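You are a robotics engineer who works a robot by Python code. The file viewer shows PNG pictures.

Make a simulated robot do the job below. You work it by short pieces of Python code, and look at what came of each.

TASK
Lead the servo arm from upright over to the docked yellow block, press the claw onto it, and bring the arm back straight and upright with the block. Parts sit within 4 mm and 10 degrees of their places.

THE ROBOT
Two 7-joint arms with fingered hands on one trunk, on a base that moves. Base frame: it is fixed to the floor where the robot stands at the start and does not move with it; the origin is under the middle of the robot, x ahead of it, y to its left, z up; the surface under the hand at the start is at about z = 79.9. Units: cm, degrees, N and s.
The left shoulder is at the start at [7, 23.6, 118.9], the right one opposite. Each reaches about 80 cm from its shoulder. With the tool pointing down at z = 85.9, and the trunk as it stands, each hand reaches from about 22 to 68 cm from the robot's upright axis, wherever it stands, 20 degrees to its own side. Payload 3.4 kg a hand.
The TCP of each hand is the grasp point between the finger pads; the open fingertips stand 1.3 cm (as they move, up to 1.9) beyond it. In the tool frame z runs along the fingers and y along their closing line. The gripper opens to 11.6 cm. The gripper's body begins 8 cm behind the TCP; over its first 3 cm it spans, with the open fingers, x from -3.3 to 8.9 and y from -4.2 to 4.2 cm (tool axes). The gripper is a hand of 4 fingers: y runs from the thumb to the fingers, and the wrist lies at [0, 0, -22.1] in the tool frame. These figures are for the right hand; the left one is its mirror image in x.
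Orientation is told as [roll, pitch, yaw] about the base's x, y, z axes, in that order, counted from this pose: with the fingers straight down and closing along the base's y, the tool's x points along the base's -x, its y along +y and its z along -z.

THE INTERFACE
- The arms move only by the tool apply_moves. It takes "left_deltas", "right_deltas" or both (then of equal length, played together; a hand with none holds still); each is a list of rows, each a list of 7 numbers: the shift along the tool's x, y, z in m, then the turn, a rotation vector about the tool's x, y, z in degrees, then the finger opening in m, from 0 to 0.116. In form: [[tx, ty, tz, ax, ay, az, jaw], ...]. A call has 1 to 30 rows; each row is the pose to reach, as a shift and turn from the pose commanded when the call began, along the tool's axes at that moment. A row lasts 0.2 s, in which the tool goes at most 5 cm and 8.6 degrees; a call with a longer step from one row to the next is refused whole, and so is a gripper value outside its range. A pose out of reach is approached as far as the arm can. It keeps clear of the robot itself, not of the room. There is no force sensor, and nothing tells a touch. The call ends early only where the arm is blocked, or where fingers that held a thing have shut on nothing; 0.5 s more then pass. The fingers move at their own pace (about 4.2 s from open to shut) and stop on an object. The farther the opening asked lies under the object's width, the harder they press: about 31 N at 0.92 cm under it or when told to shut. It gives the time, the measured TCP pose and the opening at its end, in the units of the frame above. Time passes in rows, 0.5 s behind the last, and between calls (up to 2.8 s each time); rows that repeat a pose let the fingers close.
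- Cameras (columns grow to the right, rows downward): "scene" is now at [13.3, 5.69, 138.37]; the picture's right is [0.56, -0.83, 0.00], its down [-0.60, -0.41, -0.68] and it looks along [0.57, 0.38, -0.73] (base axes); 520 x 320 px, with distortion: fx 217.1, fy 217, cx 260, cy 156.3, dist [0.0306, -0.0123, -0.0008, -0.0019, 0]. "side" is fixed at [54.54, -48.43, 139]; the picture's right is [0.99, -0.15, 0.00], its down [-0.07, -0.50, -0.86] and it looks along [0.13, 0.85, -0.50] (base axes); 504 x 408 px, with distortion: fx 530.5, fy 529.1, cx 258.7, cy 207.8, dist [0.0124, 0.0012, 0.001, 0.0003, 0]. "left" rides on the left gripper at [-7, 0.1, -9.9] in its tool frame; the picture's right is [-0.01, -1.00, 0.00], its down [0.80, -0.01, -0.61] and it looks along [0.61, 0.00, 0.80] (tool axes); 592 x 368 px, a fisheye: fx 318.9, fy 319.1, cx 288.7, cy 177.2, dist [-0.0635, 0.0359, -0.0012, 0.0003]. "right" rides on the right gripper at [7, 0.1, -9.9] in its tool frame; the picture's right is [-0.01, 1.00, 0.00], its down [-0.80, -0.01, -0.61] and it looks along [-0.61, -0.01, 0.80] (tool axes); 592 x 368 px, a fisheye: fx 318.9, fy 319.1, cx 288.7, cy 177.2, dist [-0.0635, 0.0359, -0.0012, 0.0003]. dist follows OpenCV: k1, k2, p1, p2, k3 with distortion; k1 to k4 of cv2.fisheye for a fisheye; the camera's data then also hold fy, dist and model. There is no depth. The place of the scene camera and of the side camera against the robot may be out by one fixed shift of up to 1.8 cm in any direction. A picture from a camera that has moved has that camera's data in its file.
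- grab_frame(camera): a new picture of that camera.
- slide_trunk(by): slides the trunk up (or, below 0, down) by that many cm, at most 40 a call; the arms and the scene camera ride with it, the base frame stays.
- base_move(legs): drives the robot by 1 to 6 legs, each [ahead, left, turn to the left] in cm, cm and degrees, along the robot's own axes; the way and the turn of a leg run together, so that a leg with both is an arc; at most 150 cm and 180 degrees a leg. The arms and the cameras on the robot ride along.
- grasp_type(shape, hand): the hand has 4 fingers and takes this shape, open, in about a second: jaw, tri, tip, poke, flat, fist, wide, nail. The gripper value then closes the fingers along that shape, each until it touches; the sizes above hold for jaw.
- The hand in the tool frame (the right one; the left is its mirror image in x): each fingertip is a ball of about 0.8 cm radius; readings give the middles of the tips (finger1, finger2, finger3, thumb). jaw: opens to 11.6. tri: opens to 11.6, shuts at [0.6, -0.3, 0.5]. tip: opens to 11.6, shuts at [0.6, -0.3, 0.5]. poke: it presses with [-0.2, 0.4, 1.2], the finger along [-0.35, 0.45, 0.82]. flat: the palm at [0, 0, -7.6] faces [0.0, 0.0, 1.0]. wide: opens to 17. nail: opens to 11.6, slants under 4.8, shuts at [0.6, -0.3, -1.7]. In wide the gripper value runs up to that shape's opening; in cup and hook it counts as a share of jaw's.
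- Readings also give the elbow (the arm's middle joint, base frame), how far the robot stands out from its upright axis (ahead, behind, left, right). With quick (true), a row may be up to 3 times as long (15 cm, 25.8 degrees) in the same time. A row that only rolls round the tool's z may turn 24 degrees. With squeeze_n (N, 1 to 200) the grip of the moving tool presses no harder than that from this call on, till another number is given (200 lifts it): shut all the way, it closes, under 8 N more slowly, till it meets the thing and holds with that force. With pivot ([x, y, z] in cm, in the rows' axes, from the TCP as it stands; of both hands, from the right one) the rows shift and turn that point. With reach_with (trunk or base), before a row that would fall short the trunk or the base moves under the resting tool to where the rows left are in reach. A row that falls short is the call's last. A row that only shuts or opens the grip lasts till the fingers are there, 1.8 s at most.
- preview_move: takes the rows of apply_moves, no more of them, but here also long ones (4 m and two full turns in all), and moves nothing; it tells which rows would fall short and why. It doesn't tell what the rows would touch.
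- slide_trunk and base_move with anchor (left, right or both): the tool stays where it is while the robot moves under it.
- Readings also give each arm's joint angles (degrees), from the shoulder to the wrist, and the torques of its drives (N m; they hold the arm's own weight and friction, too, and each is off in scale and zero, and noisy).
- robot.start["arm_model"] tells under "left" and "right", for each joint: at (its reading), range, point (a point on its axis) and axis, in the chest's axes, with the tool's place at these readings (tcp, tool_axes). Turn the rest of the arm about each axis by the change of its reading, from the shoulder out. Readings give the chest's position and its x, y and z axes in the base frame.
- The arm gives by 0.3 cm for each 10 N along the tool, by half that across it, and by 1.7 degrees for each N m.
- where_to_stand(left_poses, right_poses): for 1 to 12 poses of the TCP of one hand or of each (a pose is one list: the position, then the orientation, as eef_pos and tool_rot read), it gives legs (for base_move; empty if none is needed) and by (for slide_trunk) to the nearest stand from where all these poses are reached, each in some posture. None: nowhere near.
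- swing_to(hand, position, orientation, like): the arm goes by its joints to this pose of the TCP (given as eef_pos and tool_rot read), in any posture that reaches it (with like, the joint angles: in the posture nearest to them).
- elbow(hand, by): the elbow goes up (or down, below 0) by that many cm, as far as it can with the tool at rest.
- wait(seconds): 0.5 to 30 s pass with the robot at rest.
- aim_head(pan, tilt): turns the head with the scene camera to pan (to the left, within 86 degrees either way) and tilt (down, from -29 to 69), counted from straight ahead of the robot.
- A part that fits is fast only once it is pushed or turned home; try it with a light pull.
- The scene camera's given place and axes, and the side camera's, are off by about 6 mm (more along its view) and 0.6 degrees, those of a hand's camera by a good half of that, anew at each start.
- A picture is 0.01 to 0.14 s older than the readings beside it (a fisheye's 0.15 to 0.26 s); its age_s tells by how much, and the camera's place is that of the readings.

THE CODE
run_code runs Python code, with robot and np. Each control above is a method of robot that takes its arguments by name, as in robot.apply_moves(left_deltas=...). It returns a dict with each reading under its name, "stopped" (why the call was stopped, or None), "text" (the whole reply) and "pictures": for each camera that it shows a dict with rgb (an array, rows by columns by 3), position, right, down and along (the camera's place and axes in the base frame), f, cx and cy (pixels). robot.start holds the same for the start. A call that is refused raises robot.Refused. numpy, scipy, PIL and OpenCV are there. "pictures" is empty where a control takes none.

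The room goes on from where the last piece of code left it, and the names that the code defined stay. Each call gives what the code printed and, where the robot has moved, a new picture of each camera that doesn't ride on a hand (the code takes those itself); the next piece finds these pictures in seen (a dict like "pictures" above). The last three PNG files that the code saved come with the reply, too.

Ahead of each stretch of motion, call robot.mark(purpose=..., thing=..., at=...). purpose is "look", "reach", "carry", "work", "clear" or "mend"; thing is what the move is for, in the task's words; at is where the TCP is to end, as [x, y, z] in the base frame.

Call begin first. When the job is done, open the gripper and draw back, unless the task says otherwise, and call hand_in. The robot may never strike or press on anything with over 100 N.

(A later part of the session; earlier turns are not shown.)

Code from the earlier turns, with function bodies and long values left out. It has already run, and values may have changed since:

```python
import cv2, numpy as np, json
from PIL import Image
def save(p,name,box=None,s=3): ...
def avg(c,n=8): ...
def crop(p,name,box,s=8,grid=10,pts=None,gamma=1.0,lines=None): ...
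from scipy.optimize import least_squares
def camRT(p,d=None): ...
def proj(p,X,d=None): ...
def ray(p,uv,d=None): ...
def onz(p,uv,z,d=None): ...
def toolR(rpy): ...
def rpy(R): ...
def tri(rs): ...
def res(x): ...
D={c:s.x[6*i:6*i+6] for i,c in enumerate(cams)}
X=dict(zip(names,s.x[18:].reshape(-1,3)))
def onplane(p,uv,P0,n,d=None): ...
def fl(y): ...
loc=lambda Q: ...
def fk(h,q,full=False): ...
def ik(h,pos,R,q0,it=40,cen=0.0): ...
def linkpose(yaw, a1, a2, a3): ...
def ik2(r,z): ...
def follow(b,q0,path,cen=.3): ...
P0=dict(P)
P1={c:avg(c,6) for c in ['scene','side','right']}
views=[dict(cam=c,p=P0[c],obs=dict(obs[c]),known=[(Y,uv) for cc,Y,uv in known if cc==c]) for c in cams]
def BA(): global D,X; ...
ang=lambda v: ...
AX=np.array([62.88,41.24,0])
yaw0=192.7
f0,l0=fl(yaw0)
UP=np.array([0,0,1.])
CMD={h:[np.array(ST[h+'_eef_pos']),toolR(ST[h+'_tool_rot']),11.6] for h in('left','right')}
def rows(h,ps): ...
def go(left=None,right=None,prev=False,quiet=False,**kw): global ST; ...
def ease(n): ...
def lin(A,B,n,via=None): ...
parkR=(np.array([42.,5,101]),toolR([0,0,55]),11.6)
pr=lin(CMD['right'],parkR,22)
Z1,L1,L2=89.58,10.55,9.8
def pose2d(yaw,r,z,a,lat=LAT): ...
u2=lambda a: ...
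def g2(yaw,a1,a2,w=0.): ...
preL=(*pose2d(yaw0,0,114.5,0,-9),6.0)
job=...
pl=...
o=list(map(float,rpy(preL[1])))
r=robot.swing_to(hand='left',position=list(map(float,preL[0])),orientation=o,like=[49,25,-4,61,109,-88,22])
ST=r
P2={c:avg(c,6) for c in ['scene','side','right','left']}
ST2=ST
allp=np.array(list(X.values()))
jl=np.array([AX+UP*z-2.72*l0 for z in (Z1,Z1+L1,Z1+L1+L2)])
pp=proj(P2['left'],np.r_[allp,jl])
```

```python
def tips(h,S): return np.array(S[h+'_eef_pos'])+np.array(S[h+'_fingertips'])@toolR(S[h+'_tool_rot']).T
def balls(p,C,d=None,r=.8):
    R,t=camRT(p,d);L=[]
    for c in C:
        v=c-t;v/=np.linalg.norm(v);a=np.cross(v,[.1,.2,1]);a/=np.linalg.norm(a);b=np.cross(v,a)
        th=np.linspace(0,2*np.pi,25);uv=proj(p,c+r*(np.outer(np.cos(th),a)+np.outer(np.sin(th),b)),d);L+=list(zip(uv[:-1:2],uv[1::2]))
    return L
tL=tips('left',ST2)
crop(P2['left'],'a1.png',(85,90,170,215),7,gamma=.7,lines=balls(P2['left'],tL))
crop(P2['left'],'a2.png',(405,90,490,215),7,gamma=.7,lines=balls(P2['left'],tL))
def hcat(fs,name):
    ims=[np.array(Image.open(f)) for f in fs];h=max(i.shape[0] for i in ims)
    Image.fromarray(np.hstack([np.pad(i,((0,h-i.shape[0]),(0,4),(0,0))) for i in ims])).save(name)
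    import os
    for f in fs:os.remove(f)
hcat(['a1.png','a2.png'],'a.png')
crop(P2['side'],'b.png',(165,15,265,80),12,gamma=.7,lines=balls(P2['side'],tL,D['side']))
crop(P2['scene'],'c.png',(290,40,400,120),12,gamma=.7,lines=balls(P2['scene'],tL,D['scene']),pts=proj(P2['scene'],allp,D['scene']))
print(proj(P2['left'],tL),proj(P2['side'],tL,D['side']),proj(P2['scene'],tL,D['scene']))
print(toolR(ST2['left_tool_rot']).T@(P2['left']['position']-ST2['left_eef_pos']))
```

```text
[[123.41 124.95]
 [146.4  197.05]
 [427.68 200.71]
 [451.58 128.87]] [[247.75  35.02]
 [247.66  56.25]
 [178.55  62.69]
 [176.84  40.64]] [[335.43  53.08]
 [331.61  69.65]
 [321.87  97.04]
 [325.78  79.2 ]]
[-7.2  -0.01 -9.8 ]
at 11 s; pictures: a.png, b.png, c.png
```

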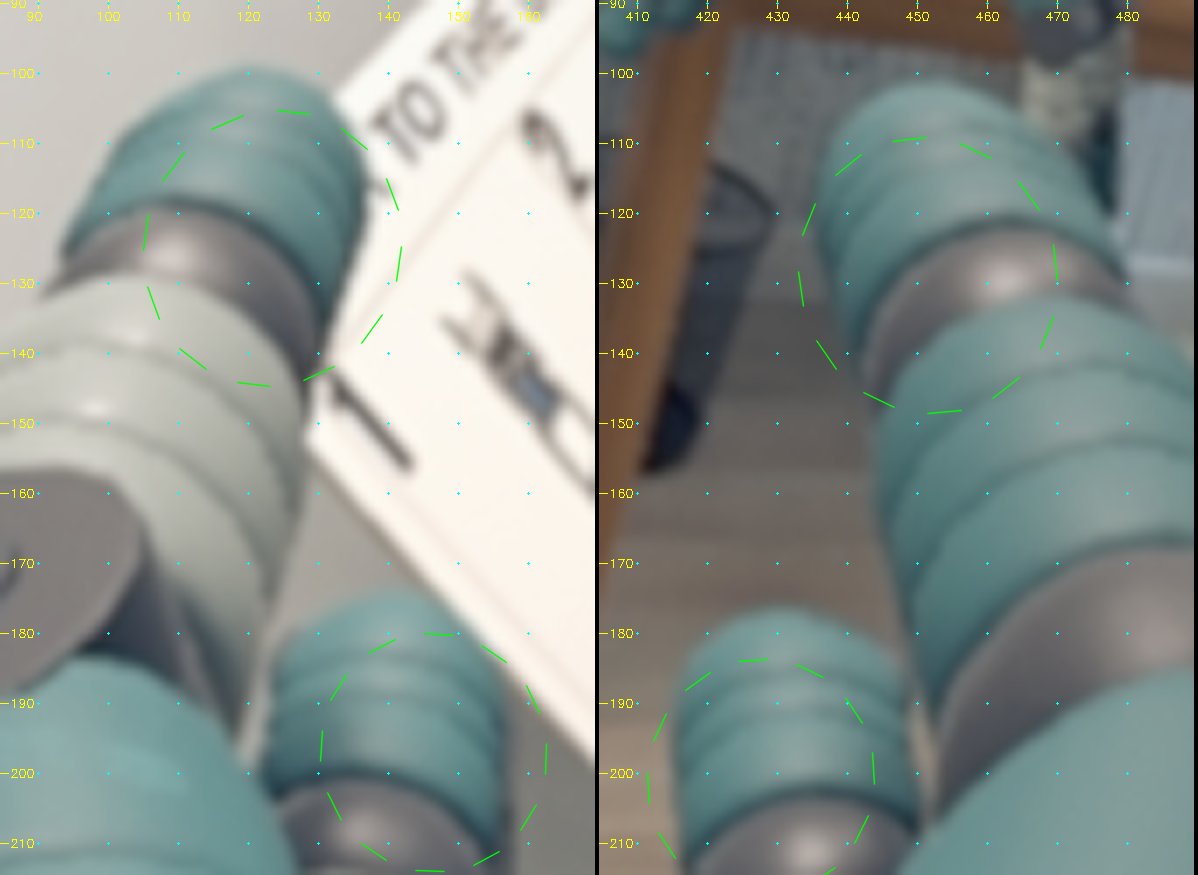

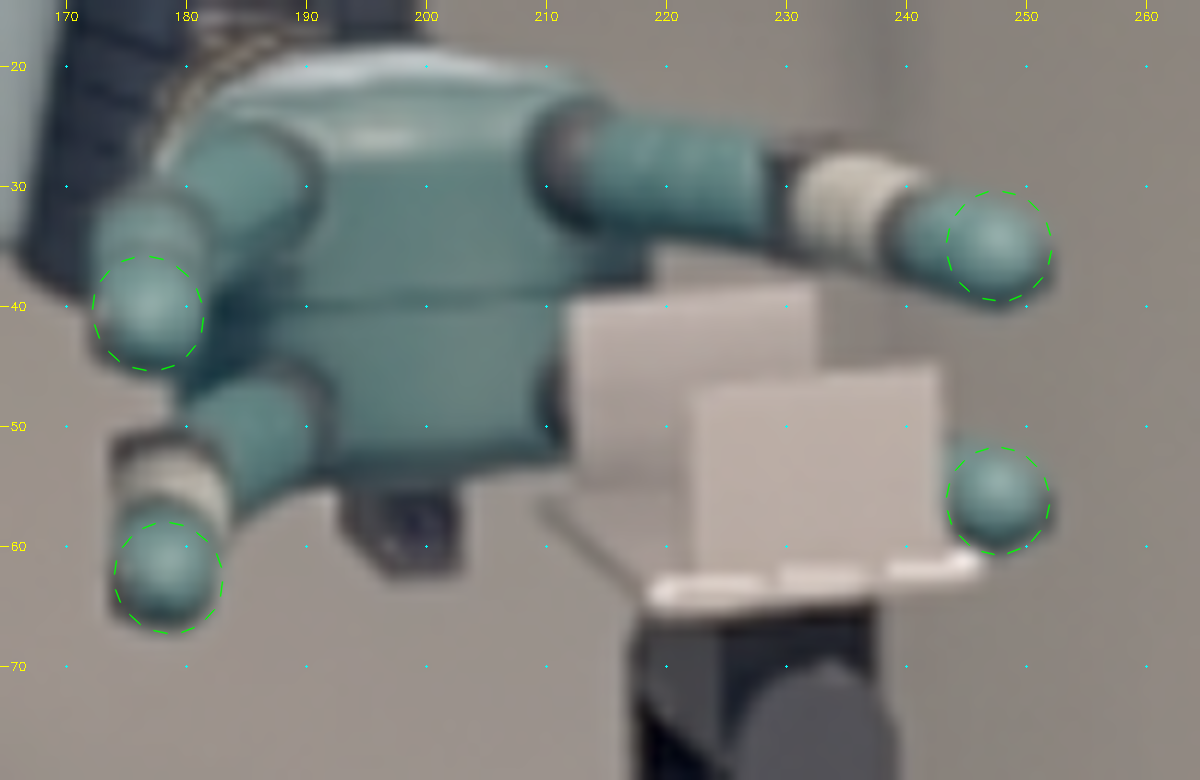

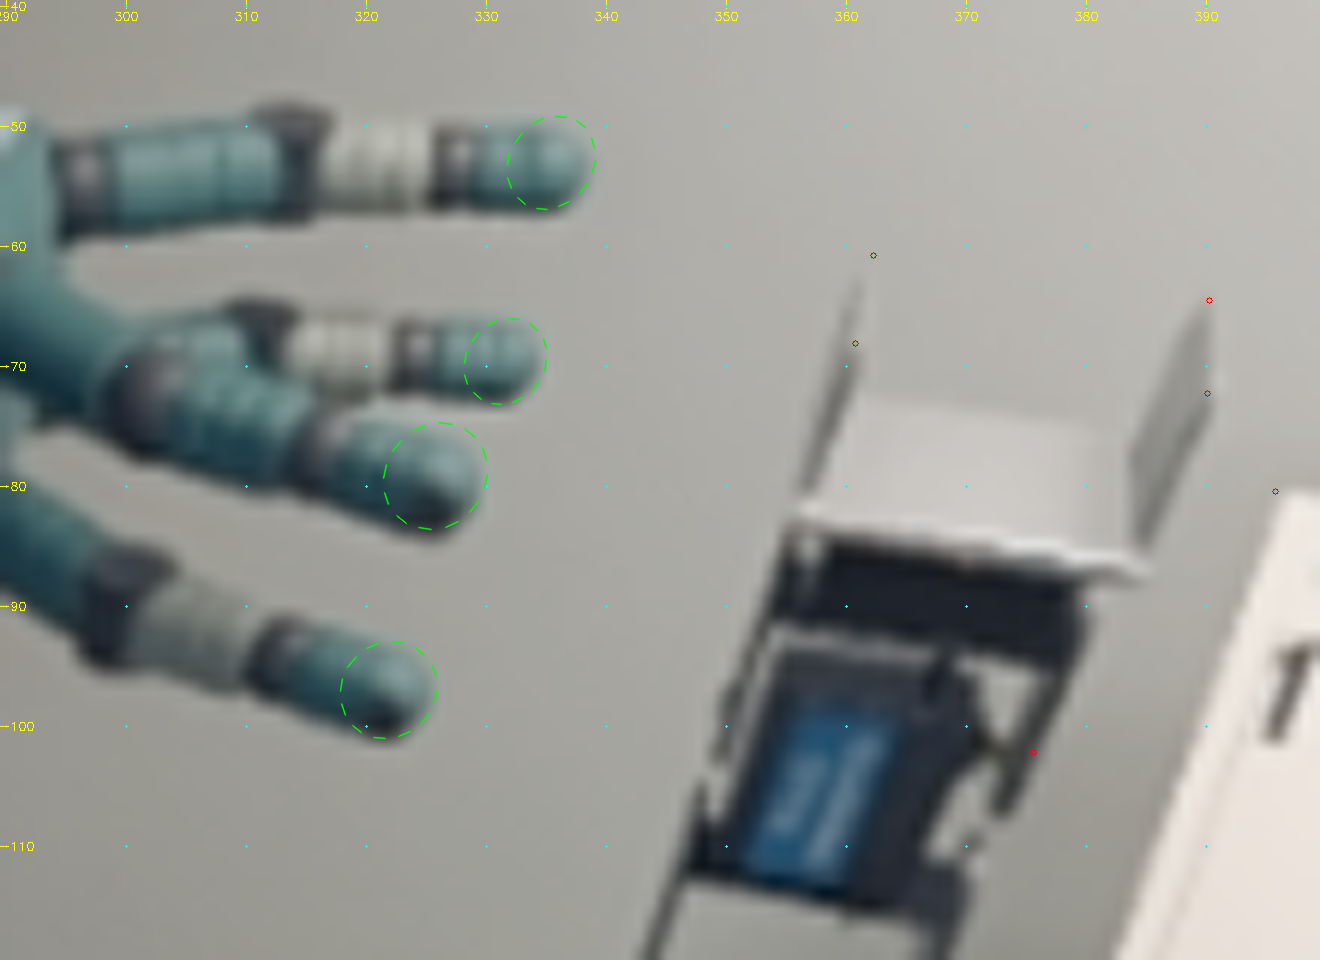

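```python
views.append(dict(cam='left',p=P2['left'],known=list(zip(tL,[(118.7,119.3),(141,191),(431.5,193.3),(454.3,121.3)])),s=.5,obs=dict(c1=(324.7,43.3),c2=(253.7,42),c3=(316,25.7),c4=(261.3,25.3),W2=(332.7,287.3),W3=(238,286.5),s2=(325,293.7),s3=(245.3,293),p1=(304,344.5),A2=(389.3,304),A3=(367,325.8),D1=(376,254.3),D4=(357,283.7),K2=(347.6,221.7),K1=(374.5,235.3),F1=(379.7,229),F2=(349.3,214),F3=(343.8,213.7),F4=(323.7,235),G1=(253.3,278),B2=(305.8,225.5),B1=(303.3,248.3))))
views.append(dict(cam='right',p=P2['right'],known=[],obs=dict(h1=(245.9,262.5),h2=(219.6,260.5),hc=(232.9,261.6),B2=(231.7,246.5),B4=(234.3,275.5),p1=(328.8,295),p2=(308.8,285.7),p3=(285.6,299.2),s1=(355,292.5),s3=(263,296.8),G1=(251.7,284),A1=(398,253.3),A3=(360.5,274.7),W1=(364.3,291),W3=(253.3,296))))
views[0]['known']+=list(zip(tL,[(247.7,35.2),(247.7,55.8),(178.4,62),(176.8,40.6)]))
BA()
cc=np.mean([X['c%d'%i] for i in range(1,5)],0);Fc=np.mean([X['F%d'%i] for i in range(1,9)],0);Kc=np.mean([X['K%d'%i] for i in range(1,5)],0);Wc=np.mean([X['W%d'%i] for i in range(1,5)],0)
print(cc,Fc,Kc,Wc,ang(X['W4']+X['W3']-X['W1']-X['W2']),ang(Fc-Wc),np.linalg.norm((Fc-Wc)[:2]))
AX=np.r_[(cc[:2]+Wc[:2])/2,0]
dl=views[4]['d']
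for n,uv,l in [('j3',(287.6,166.5),2.72),('j2',(286.2,264),2.72),('j1',(285.8,320),2.72),('palm top L',(244.3,91.2),2.85),('palm top R',(333.2,91.7),2.85),('palm bot',(288,96.3),2.85),('pl3 top',(288,111.7),2.6),('pl3 bot',(287.5,181.3),2.6),('pl3 L',(267.8,132),2.6),('pl3 R',(308.5,132),2.6),('pl2 top',(287,188.5),2.6),('pl2 bot',(286,271.5),2.6),('pl1 top',(286,274),2.6),('blk L',(268.5,100),2.1),('blk R',(308.5,100),2.1),('jaw',(324.7,43.3),2.65)]:
    print(n,loc(onplane(P2['left'],uv,AX-l*l0,l0,dl)))
for n,uv,f in [('pl L',(355,300),0),('pl R',(292,300),1.2),('servo L',(344.5,270),1),('brk',(358,327.5),1.1),('brk2',(346,249),1.1),('brk2b',(343,233),1.1)]: print(n,loc(onplane(P1['right'],uv,AX+f*f0,f0,views[3]['d'])))
```

```text
42.46342972460998 {'side': array([ 0.2 ,  0.51,  0.4 , -0.05,  0.23, -0.4 ]), 'scene': array([-0.24, -0.14,  2.13,  0.29,  0.17,  0.35]), 'right': array([ 0.06, -0.03,  0.12,  0.24,  0.12, -0.12]), 'left': array([ 0.04,  0.16,  0.38, -0.43, -0.01,  0.13])} [[ 0.    0.    0.   -0.    0.   -0.  ]
 [-0.   -0.    0.01  0.01  0.01  0.01]
 [-0.05  0.02  0.03  0.02 -0.06  0.01]
 [ 0.04 -0.08  0.02  0.04  0.1  -0.02]
 [ 0.01  0.02  0.02 -0.03 -0.    0.01]
 [ 0.02  0.04 -0.03 -0.03 -0.01 -0.01]]
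A1 [45.21 38.36 82.22] [0.2, 0.2, 0.4, 0.2, 0.3]
A2 [49.17 35.4  82.24] [0.2, 0.2, 0.3, 0.1, 0.3]
A3 [52.14 39.38 82.24] [0.4, 0.3, 0.1, 0.1, 0.2, 0.4]
A4 [48.14 42.35 82.23] [0.2, 0.2, 0.0, 0.0]
B1 [63.34 27.29 82.27] [0.1, 0.5, 0.2, 0.3, 0.2]
B2 [63.82 22.34 82.29] [0.7, 0.4, 0.2, 0.1, 0.3, 0.1]
B3 [68.79 22.79 82.32] [0.0, 0.6, 0.4]
B4 [68.33 27.82 82.3 ] [0.1, 0.1, 0.1, 0.2]
D1 [51.04 24.46 80.04] [0.1, 0.6, 0.2, 0.4, 1.0]
D2 [57.68 21.4  80.  ] [0.2, 0.3, 0.3]
D4 [54.   30.81 80.07] [0.2, 0.3, 0.9]
E1 [67.    3.45 80.63] [0.1, 1.0, 0.0]
E2 [70.35  4.28 80.78] [0.2, 0.1, 0.2]
E3 [70.04 -6.33 79.69] [0.2, 0.1]
F1 [51.84 24.2  85.97] [0.1, 0.2]
F2 [57.01 21.78 85.98] [0.1, 0.2]
F3 [57.91 21.88 85.96] [0.3, 0.4, 0.3]
F4 [60.45 27.13 85.98] [0.2, 0.4]
F5 [54.66 30.42 85.98] [0.6, 0.3]
F6 [59.89 27.95 85.97] [0.1, 0.1]
F7 [51.33 24.94 86.  ] [0.2, 0.1]
F8 [53.76 30.35 85.95] [0.5, 0.3]
G1 [69.85 33.5  80.33] [0.2, 0.4, 0.1, 0.0, 0.7]
G2 [ 84.51  36.97 106.45] [0.1, 0.2]
K1 [52.54 24.88 85.12] [0.1, 0.1, 0.1]
K2 [57.09 22.74 85.14] [0.1, 0.2]
K3 [59.19 27.32 85.13] [0.1, 0.3, 0.1]
K4 [54.6  29.51 85.13] [0.0]
W1 [54.6  46.59 80.93] [0.4, 0.2, 0.1, 0.1, 0.2]
W2 [57.68 32.89 80.94] [0.1, 0.1, 0.1]
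W3 [71.42 35.99 80.95] [0.2, 0.2, 0.2, 0.2, 0.1]
W4 [68.28 49.71 80.96] [0.2, 0.2]
c1 [ 60.52  43.42 117.58] [0.1, 0.3, 0.1]
c2 [ 64.05  44.12 117.59] [0.2, 0.2, 0.1]
c3 [ 61.72  38.21 117.57] [0.4, 0.5, 0.1]
c4 [ 65.24  39.01 117.58] [0.2, 0.1, 0.1]
h1 [64.53 26.28 82.29] [0.0, 0.2, 0.1, 0.0, 0.2]
h2 [67.6  23.78 82.3 ] [0.2, 0.1, 0.1, 0.1, 0.1]
hc [66.05 25.05 82.29] [0.1, 0.1, 0.1, 0.2, 0.0]
j2 [ 63.56  38.62 100.17] [0.1, 0.1]
j3 [ 63.5   38.62 109.99] [0.2, 0.1]
p1 [60.01 43.14 81.25] [0.2, 0.1, 0.3, 0.2, 0.2, 0.2]
p2 [61.1  38.18 81.28] [0.2, 0.2, 0.1, 0.1]
p3 [66.95 39.65 81.26] [0.1, 0.1, 0.0]
s1 [56.   45.61 81.09] [0.0, 0.5, 0.4, 0.1, 0.2]
s2 [58.59 34.32 81.09] [0.3, 0.2, 0.3]
s3 [69.95 36.91 81.09] [0.0, 0.2, 0.3, 0.2]
s4 [67.32 48.21 81.1 ] [0.1, 0.1]
[ 62.88  41.19 117.58] [55.86 26.08 85.97] [55.85 26.11 85.13] [63.   41.3  80.94] 12.782240225591076 -115.13772511800718 16.806742094805944
j3 [  0.07  -2.72 109.9 ]
j2 [  0.03  -2.72 100.03]
j1 [ 0.03 -2.72 89.38]
palm top L [ -2.27  -2.85 114.93]
palm top R [  2.46  -2.85 114.95]
palm bot [  0.06  -2.85 114.61]
pl3 top [  0.06  -2.6  113.57]
pl3 bot [  0.08  -2.6  108.65]
pl3 L [ -1.09  -2.6  112.26]
pl3 R [  1.26  -2.6  112.28]
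pl2 top [  0.05  -2.6  108.06]
pl2 bot [ 0.02 -2.6  98.76]
pl1 top [ 0.02 -2.6  98.38]
blk L [ -1.04  -2.1  114.06]
blk R [  1.21  -2.1  114.09]
jaw [  1.88  -2.65 117.58]
pl L [  0.    -2.56 103.66]
pl R [  1.2    2.45 103.48]
servo L [  1.    -2.05 101.1 ]
brk [  1.1   -2.49 106.77]
brk2 [ 1.1  -2.44 98.92]
brk2b [ 1.1  -2.4  96.95]
at 11 s; pictures: none, as the robot has not moved
```

```python
AX=np.array([62.91,41.24,0]);Z1,L1,L2=89.5,10.6,9.83;ZW=Z1+L1+L2
DC=np.array([55.86,26.09,0]);yaw1=ang(DC-AX)%360;RD=np.linalg.norm(DC-AX);ZB=85.13
A1,A2=ik2(RD,ZB+5.0);TH3=180-A2;print(yaw1,RD,A1,A2,TH3)
def g3(a,w,u=4.77,lat=-2.0):
    q=np.array([0,ZW])+u*u2(a);return (*pose2d(yaw0,q[0],q[1],a,lat),w)
T=g3(0,5.0)
ps=lin(CMD['left'],T,12)
ps=[(p,R,11.6-6.6*(i+1)/12) for i,(p,R,w) in enumerate(ps)]+[g3(0,0)]*2
robot.mark(purpose='reach',thing='claw of the servo arm',at=list(map(float,T[0])))
go(ps)
def snap(cs=('scene','side','left'),n=4): return {c:avg(c,n) for c in cs}
Q=snap()
save(Q['left'],'a.png',s=2.5);save(Q['side'],'b.png',(170,0,290,130),s=8);save(Q['scene'],'c.png',(290,30,410,140),s=9)
```

```text
245.04524942542102 16.710026929960346 54.263905449328746 124.45181546916032 55.54818453083968
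left pos [62.49, 42.76, 114.55] err(tool) [ 0.15 -0.08  0.42] [ 0.1   1.2  -0.07] w 2.13 
 q [101.2, 44.6, -116.8, 66.0, 22.0, 60.3, 164.7] 
 tau [10.54, 1.5, 8.26, -2.56, 1.9, 0.27, -0.06] 
 tips [[-1.94, 1.42, 0.35], [1.85, 1.77, 0.34], [1.91, -1.66, 0.4], [-1.89, -1.33, 0.32]] elbow [28.13, 70.86, 121.87] chest [0.46, 29.82, 118.87]
at 16 s; pictures: scene, side, a.png, b.png, c.png
```

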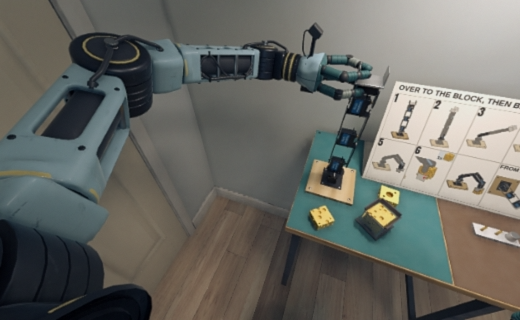

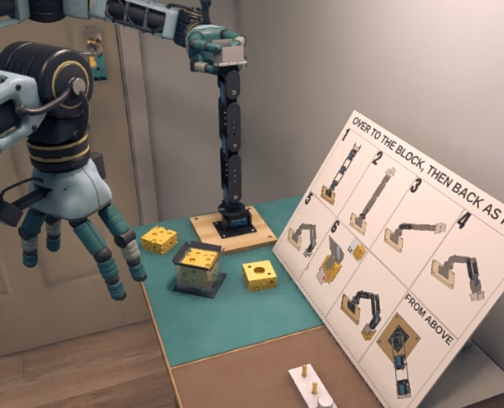

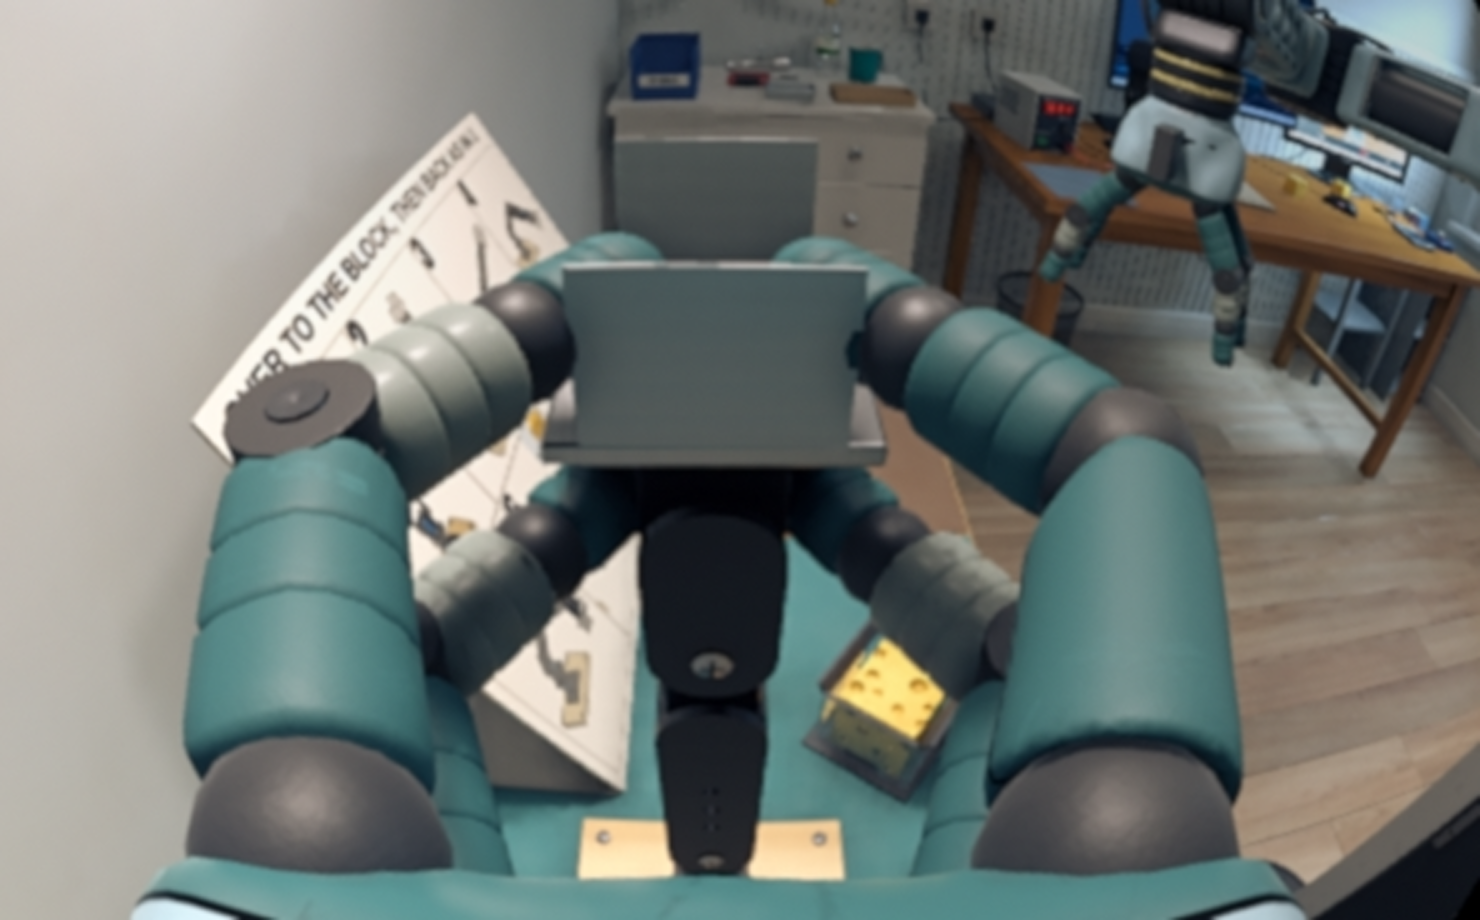

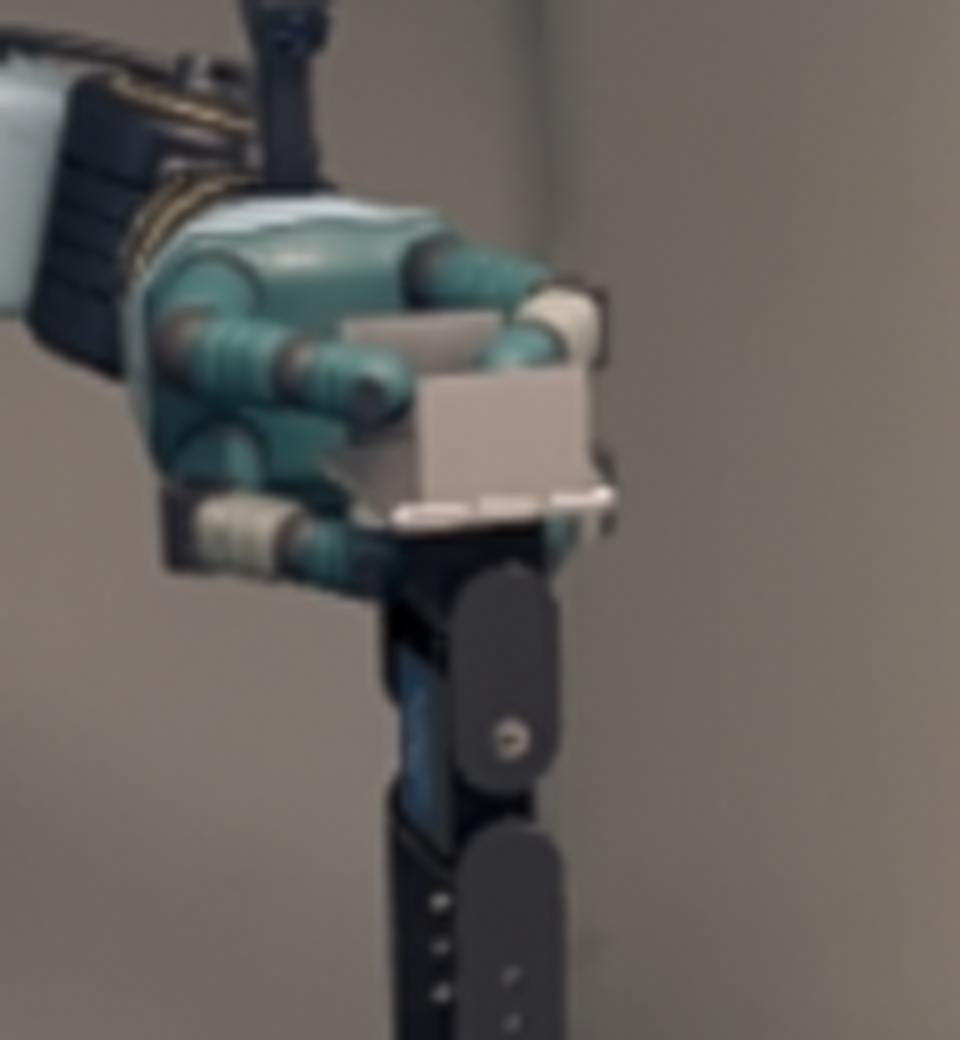

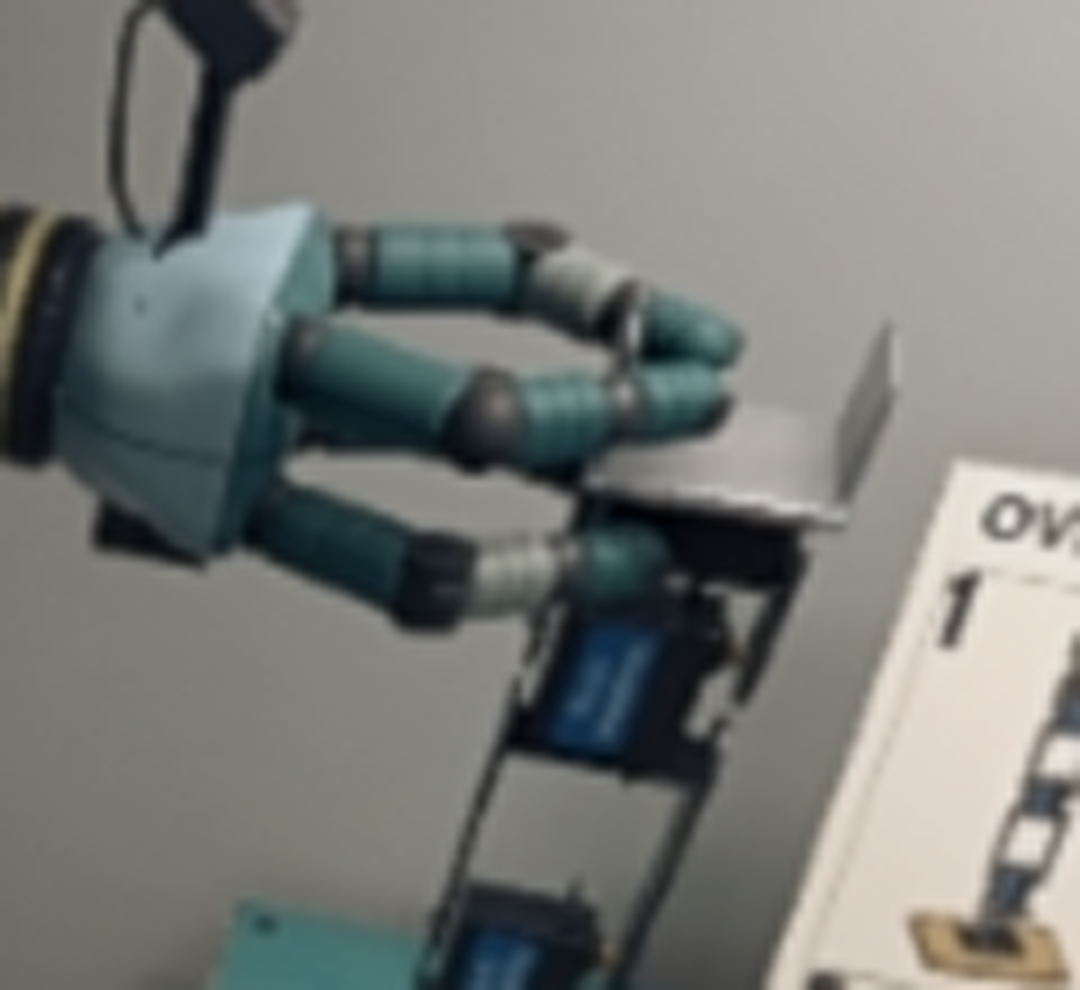

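```python
def stad(u0,u1,r=1.18):
    t=np.linspace(0,np.pi,9);return np.r_[np.c_[u1+r*np.sin(t),r*np.cos(t)],np.c_[u0-r*np.sin(t),-r*np.cos(t)]]
def frames(q):
    yaw,a1,a2,a3=q;f,l=fl(yaw);o=AX+UP*Z1;F=[]
    for a,L in((a1,L1),(a2,L2),(a3,0)):
        s,c=u2(a);u=f*s+UP*c;v=f*c-UP*s;F.append((o,np.array([u,v,l])));o=o+L*u
    return F
def mp(q,k,c): o,M=frames(q)[k-1];return o+np.array(c)@M
def wire(q,block=False,sides=(-1,1)):
    Ls=[]
    def loop(k,pts):
        W=mp(q,k,pts);Ls.extend(zip(W,np.roll(W,1,0)))
    for s in sides:
        for k,u1 in((1,7.7),(2,6.8),(3,2.47)):
            st=stad(-.05,u1);loop(k,np.c_[st,np.full(len(st),2.58*s)])
            t=np.linspace(0,2*np.pi,8,endpoint=False);loop(k,np.c_[.38*np.cos(t),.38*np.sin(t),np.full(8,2.72*s)])
    for s in(-1,1):loop(3,[[5,-1.8,2.65*s],[7.62,-1.8,2.65*s],[7.62,1.8,2.65*s],[5,1.8,2.65*s]])
    loop(3,[[5,-2.38,-2.85],[5,2.38,-2.85],[5,2.38,2.85],[5,-2.38,2.85]])
    if block:
        for s in(-1,1):loop(3,[[5,-2.5,2.5*s],[9.8,-2.5,2.5*s],[9.8,2.5,2.5*s],[5,2.5,2.5*s]])
        loop(3,[[9.8,-2.5,-2.5],[9.8,2.5,-2.5],[9.8,2.5,2.5],[9.8,-2.5,2.5]])
    return Ls
def wl(p,c,q,**k):
    W=np.array(wire(q,**k));o=[]
    for t0,t1 in((0,.2),(.4,.6),(.8,1)):
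        a=proj(p,W[:,0]*(1-t0)+W[:,1]*t0,D[c]);b=proj(p,W[:,0]*(1-t1)+W[:,1]*t1,D[c]);o+=list(zip(a,b))
    return o
ps=[g3(TH3*s,0,lat=-2.0+.3*min(1,4*s)) for s in ease(11)]
robot.mark(purpose='work',thing='wrist of the servo arm',at=list(map(float,ps[-1][0])))
go(ps)
Q=snap();qq=[yaw0,0,0,TH3]
crop(Q['left'],'a.png',(90,0,500,368),4,grid=20,gamma=.7,lines=wl(Q['left'],'left',qq,sides=(-1,)))
crop(Q['side'],'b.png',(160,20,280,230),7,gamma=.7,lines=wl(Q['side'],'side',qq,sides=(1,)))
```

```text
left pos [58.84, 42.12, 112.67] err(tool) [ 0.11  0.12 -0.05] [ 0.39  0.74 -0.35] w 2.08 
 q [92.7, 53.9, -104.3, 80.1, 12.1, 52.0, 110.3] 
 tau [9.55, -2.25, 10.94, 0.46, 1.48, 0.81, -0.2] 
 tips [[-1.92, 1.39, 0.29], [1.87, 1.6, 0.29], [1.86, -1.57, 0.28], [-1.9, -1.13, 0.09]] elbow [25.48, 74.24, 119.25] chest [0.27, 29.92, 118.88]
at 19 s; pictures: scene, side, a.png, b.png
```

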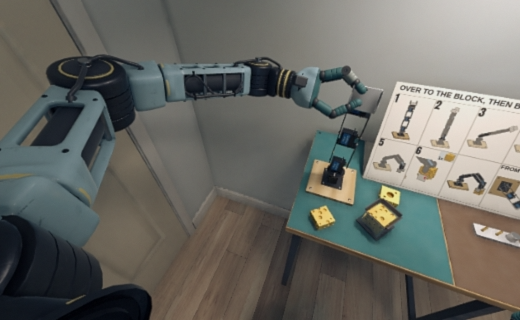

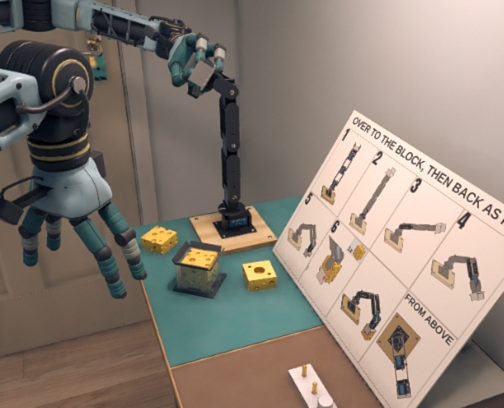

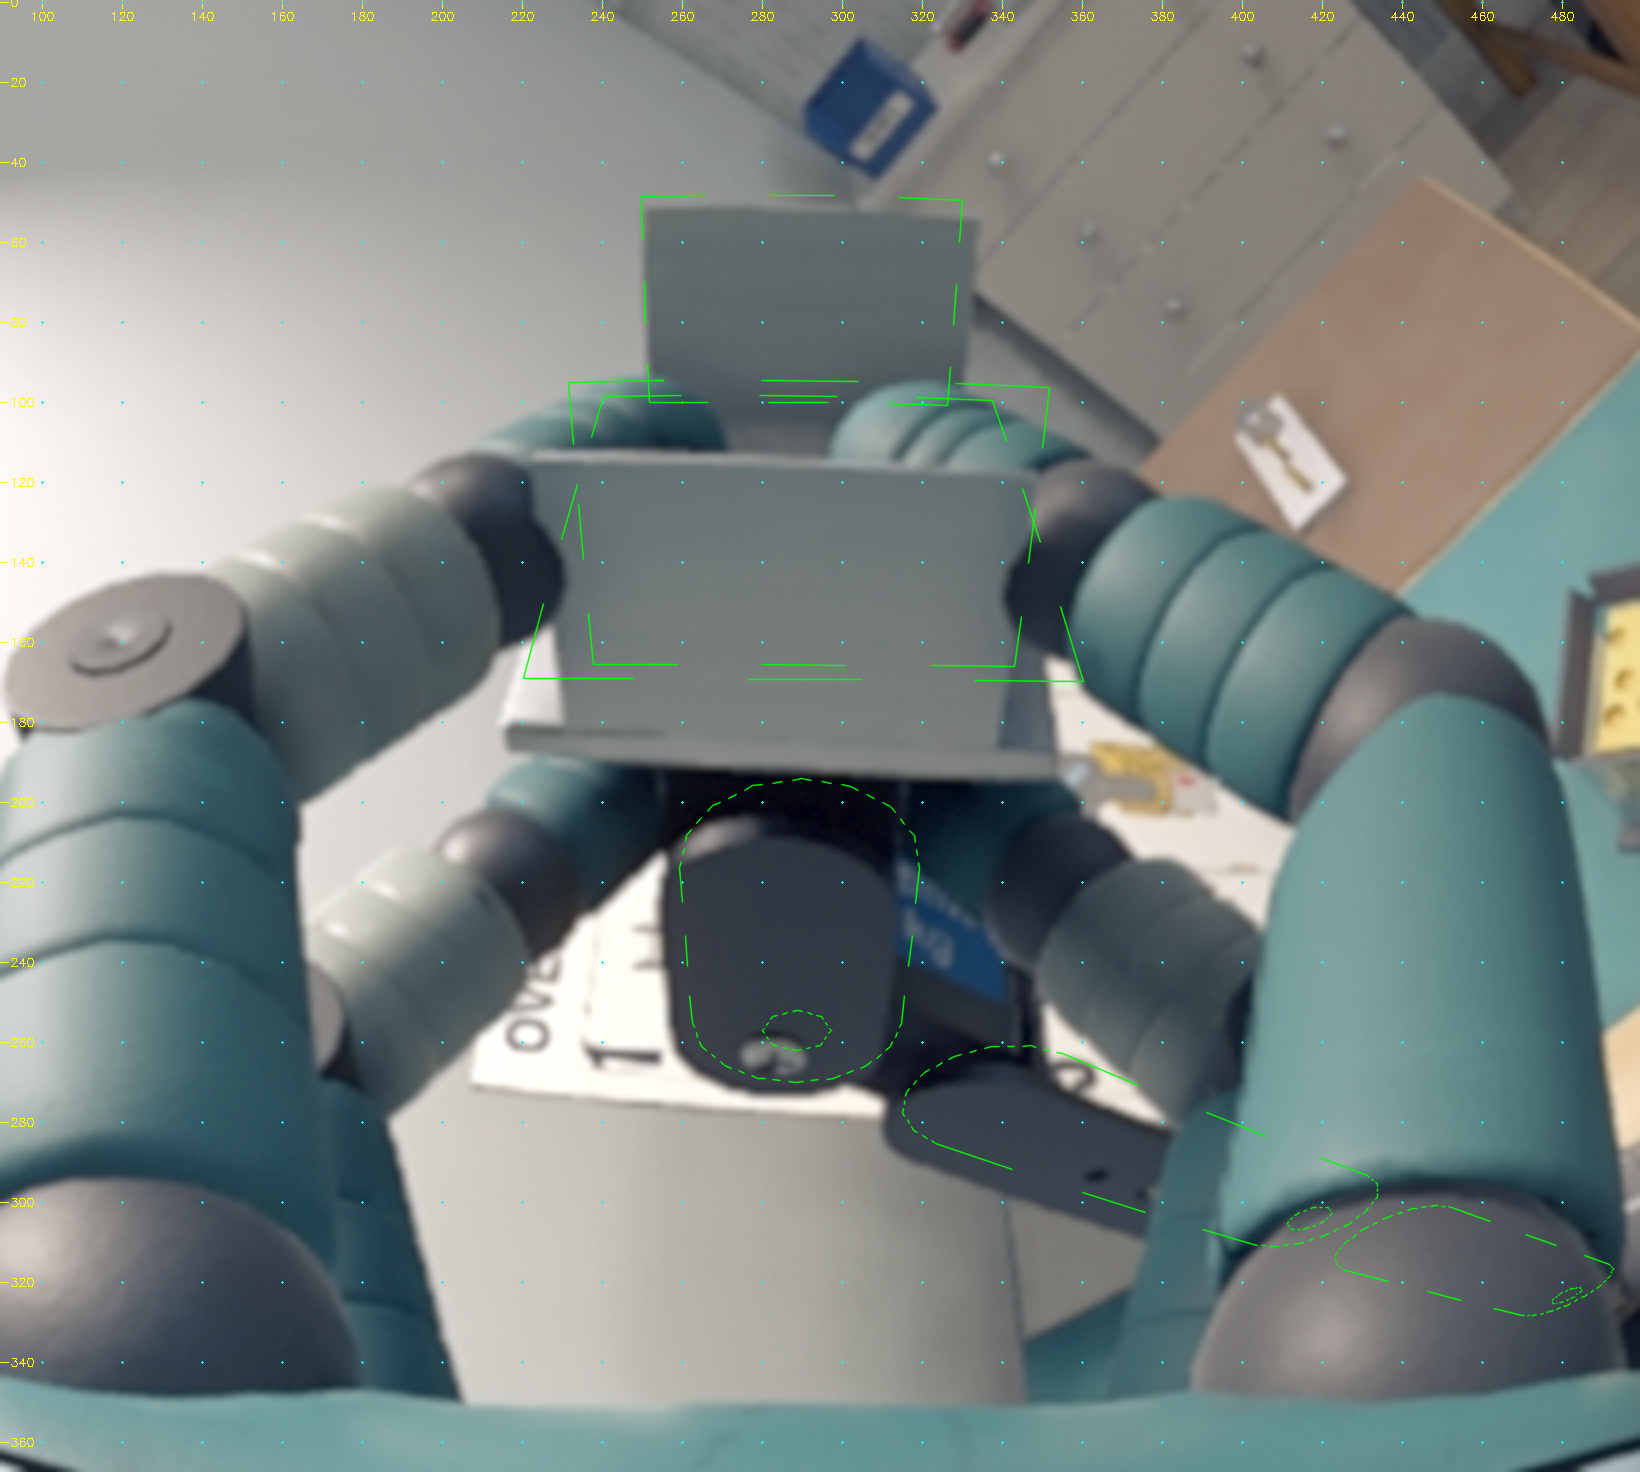

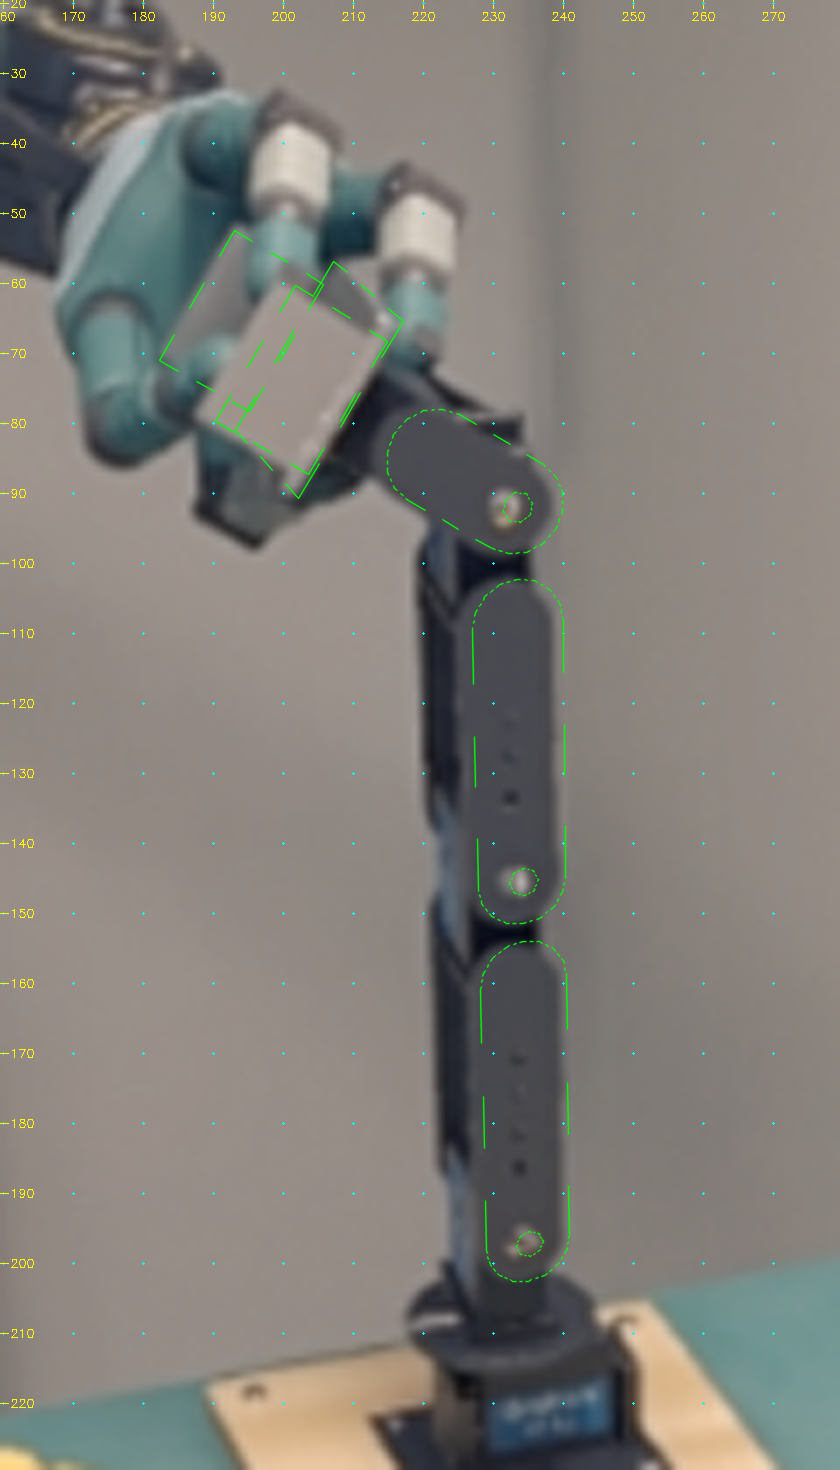

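```python
FP=dict(j1R=(1,[0,0,2.72]),j2R=(2,[0,0,2.72]),j3R=(3,[0,0,2.72]),j1L=(1,[0,0,-2.72]),j2L=(2,[0,0,-2.72]),j3L=(3,[0,0,-2.72]),
 tLb=(3,[7.62,-1.8,-2.65]),tLf=(3,[7.62,1.8,-2.65]),tRb=(3,[7.62,-1.8,2.65]),tRf=(3,[7.62,1.8,2.65]),
 pLb=(3,[5,-2.38,-2.85]),pLf=(3,[5,2.38,-2.85]),pRb=(3,[5,-2.38,2.85]),pRf=(3,[5,2.38,2.85]))
def fitq(Q,ob,q0,sq=10):
    cs=list(ob)
    def res(x):
        q=x[:4];r=list((q-q0)/sq)
        for i,c in enumerate(cs):
            e=x[4+6*i:10+6*i];r+=list(e/([.13]*3+[.12]*3 if c!='side' else [.04]*3+[.01]*3))
            for n,uv in ob[c].items():
                Y=mp(q,*FP[n]) if n in FP else X[n]
                r+=list((proj(Q[c],Y,D[c]+e)[0]-uv)/(1. if c=='left' else .45))
        return np.array(r)
    s=least_squares(res,np.r_[q0,np.zeros(6*len(cs))],loss='soft_l1')
    print('q',s.x[:4],'+-',np.sqrt(np.diag(np.linalg.inv(s.jac.T@s.jac)))[:4],'cost',round(s.cost,1),s.x[4:].reshape(-1,6));return s.x[:4]
qq=fitq(Q,{'left':dict(tRb=(250.3,51.5),tRf=(333.7,54.7),tLb=(222.5,113.7),tLf=(348,118),pLb=(214.5,181),pLf=(354,188),j3L=(282.5,263.7)),'side':dict(j3R=(231.6,92.2),j2R=(233.3,145.4),j1R=(234,197.2))},np.array([yaw0-4,0,0,TH3]))
```

```text
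q [187.67  -0.33   0.38  56.1 ] +- [0.43 0.5  0.78 0.36] cost 4.3 [[ 0.13 -0.15 -0.08  0.04  0.01 -0.02]
 [ 0.01  0.01  0.   -0.    0.    0.  ]]
at 19 s; pictures: none, as the robot has not moved
```

```python
U2=5.4;LAT=-2.5;yc=187.7
A=CMD['left']
ps=[(A[0],A[1],5.2)]
q0=np.array([0,ZW])+4.77*u2(TH3);q1=np.array([0,Z1+L1+U2])
n=14
for i in range(1,n+1):
    t=i/n;s=np.clip((t-.1)/.8,0,1);s=3*s*s-2*s**3
    q=q0+(q1-q0)*s;lat=-1.7+(LAT+1.7)*t-3.3*np.sin(np.pi*t)**.7 if i<n else LAT
    ps.append((*pose2d(yaw0+(yc-yaw0)*s,q[0],q[1],TH3*(1-s),lat),5.2))
ps+=[g2(yc,0,0,0)]*2
# clearance of the fingertips from the model
def cloud(q,block=False):
    C=[]
    def box(k,u,v,l):
        g=np.stack(np.meshgrid(*[np.linspace(a,b,int((b-a)/.25)+2) for a,b in(u,v,l)]),-1).reshape(-1,3);C.append(mp(q,k,g))
    box(3,(4.68,5),(-2.38,2.38),(-2.85,0));box(3,(5,7.62),(-1.8,1.8),(-2.75,-2.55));box(3,(2.25,4.68),(-1.12,1.12),(-2.1,0))
    box(2,(6.7,10.9),(-1.05,1.05),(-2.1,0));box(1,(7.4,11.6),(-1.05,1.05),(-2.1,0))
    if block:box(3,(5,9.8),(-2.5,2.5),(-2.5,0))
    for k,u1 in((1,7.7),(2,6.8),(3,2.47)):
        box(k,(0,u1),(-1.18,1.18),(-2.6,-2.4));st=stad(-.05,u1);C.append(mp(q,k,np.c_[st,np.full(len(st),-2.5)]))
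    return np.vstack(C)
def clr(pose,C):
    p,R,w=pose;o=[]
    for x,s in((-1.9,1),(1.9,1),(1.9,-1),(-1.9,-1)):
        T=np.array([[x,s*(w/2+.8+.4*k),.45-k] for k in(0,.7,1.4,2.1)])@R.T+p
        o.append(np.linalg.norm(C[:,None]-T[None],axis=2).min()-.8)
    return np.array(o)
C=cloud(qq)
cl=np.array([clr(p,C) for p in ps]);print(cl)
if cl[:-2].min()>.3:
    robot.mark(purpose='reach',thing='forearm of the servo arm',at=list(map(float,ps[-1][0])))
    go(ps)
    Q=snap()
    crop(Q['left'],'a.png',(90,0,500,368),4,grid=20,gamma=.7,lines=wl(Q['left'],'left',qq,sides=(-1,)))
    crop(Q['side'],'b.png',(160,20,280,230),7,gamma=.7,lines=wl(Q['side'],'side',qq,sides=(1,)))
```

```text
[[ 1.2   1.22  1.2   1.23]
 [ 0.81  1.11  1.16  1.  ]
 [ 0.71  1.13  1.19  0.89]
 [ 0.79  1.31  1.55  1.04]
 [ 0.62  1.3   2.18  1.32]
 [ 0.92  1.34  2.93  1.36]
 [ 1.73  1.6   3.04  1.49]
 [ 1.68  1.84  3.02  1.67]
 [ 1.6   1.91  2.91  1.88]
 [ 1.66  1.93  2.71  2.18]
 [ 1.85  1.93  2.43  2.51]
 [ 1.9   1.84  2.09  2.33]
 [ 1.72  1.66  1.76  1.83]
 [ 1.52  1.45  1.53  1.56]
 [ 1.48  1.41  1.49  1.52]
 [-0.68 -0.6  -0.61 -0.68]
 [-0.68 -0.6  -0.61 -0.68]]
left pos [62.67, 43.49, 105.62] err(tool) [-0.12  0.06  0.24] [ 0.1  -0.79 -0.09] w 1.91 
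 q [84.6, 34.8, -112.6, 45.3, 22.3, 75.4, 157.7] 
 tau [10.28, 2.89, 5.39, -2.77, 0.34, 0.36, -0.09] 
 tips [[-1.92, 1.38, 0.41], [1.87, 1.11, 0.29], [1.84, -1.43, 0.37], [-1.92, -1.6, 0.29]] elbow [30.93, 66.98, 115.55] chest [0.37, 29.82, 119.03]
at 25 s; pictures: scene, side, a.png, b.png
```

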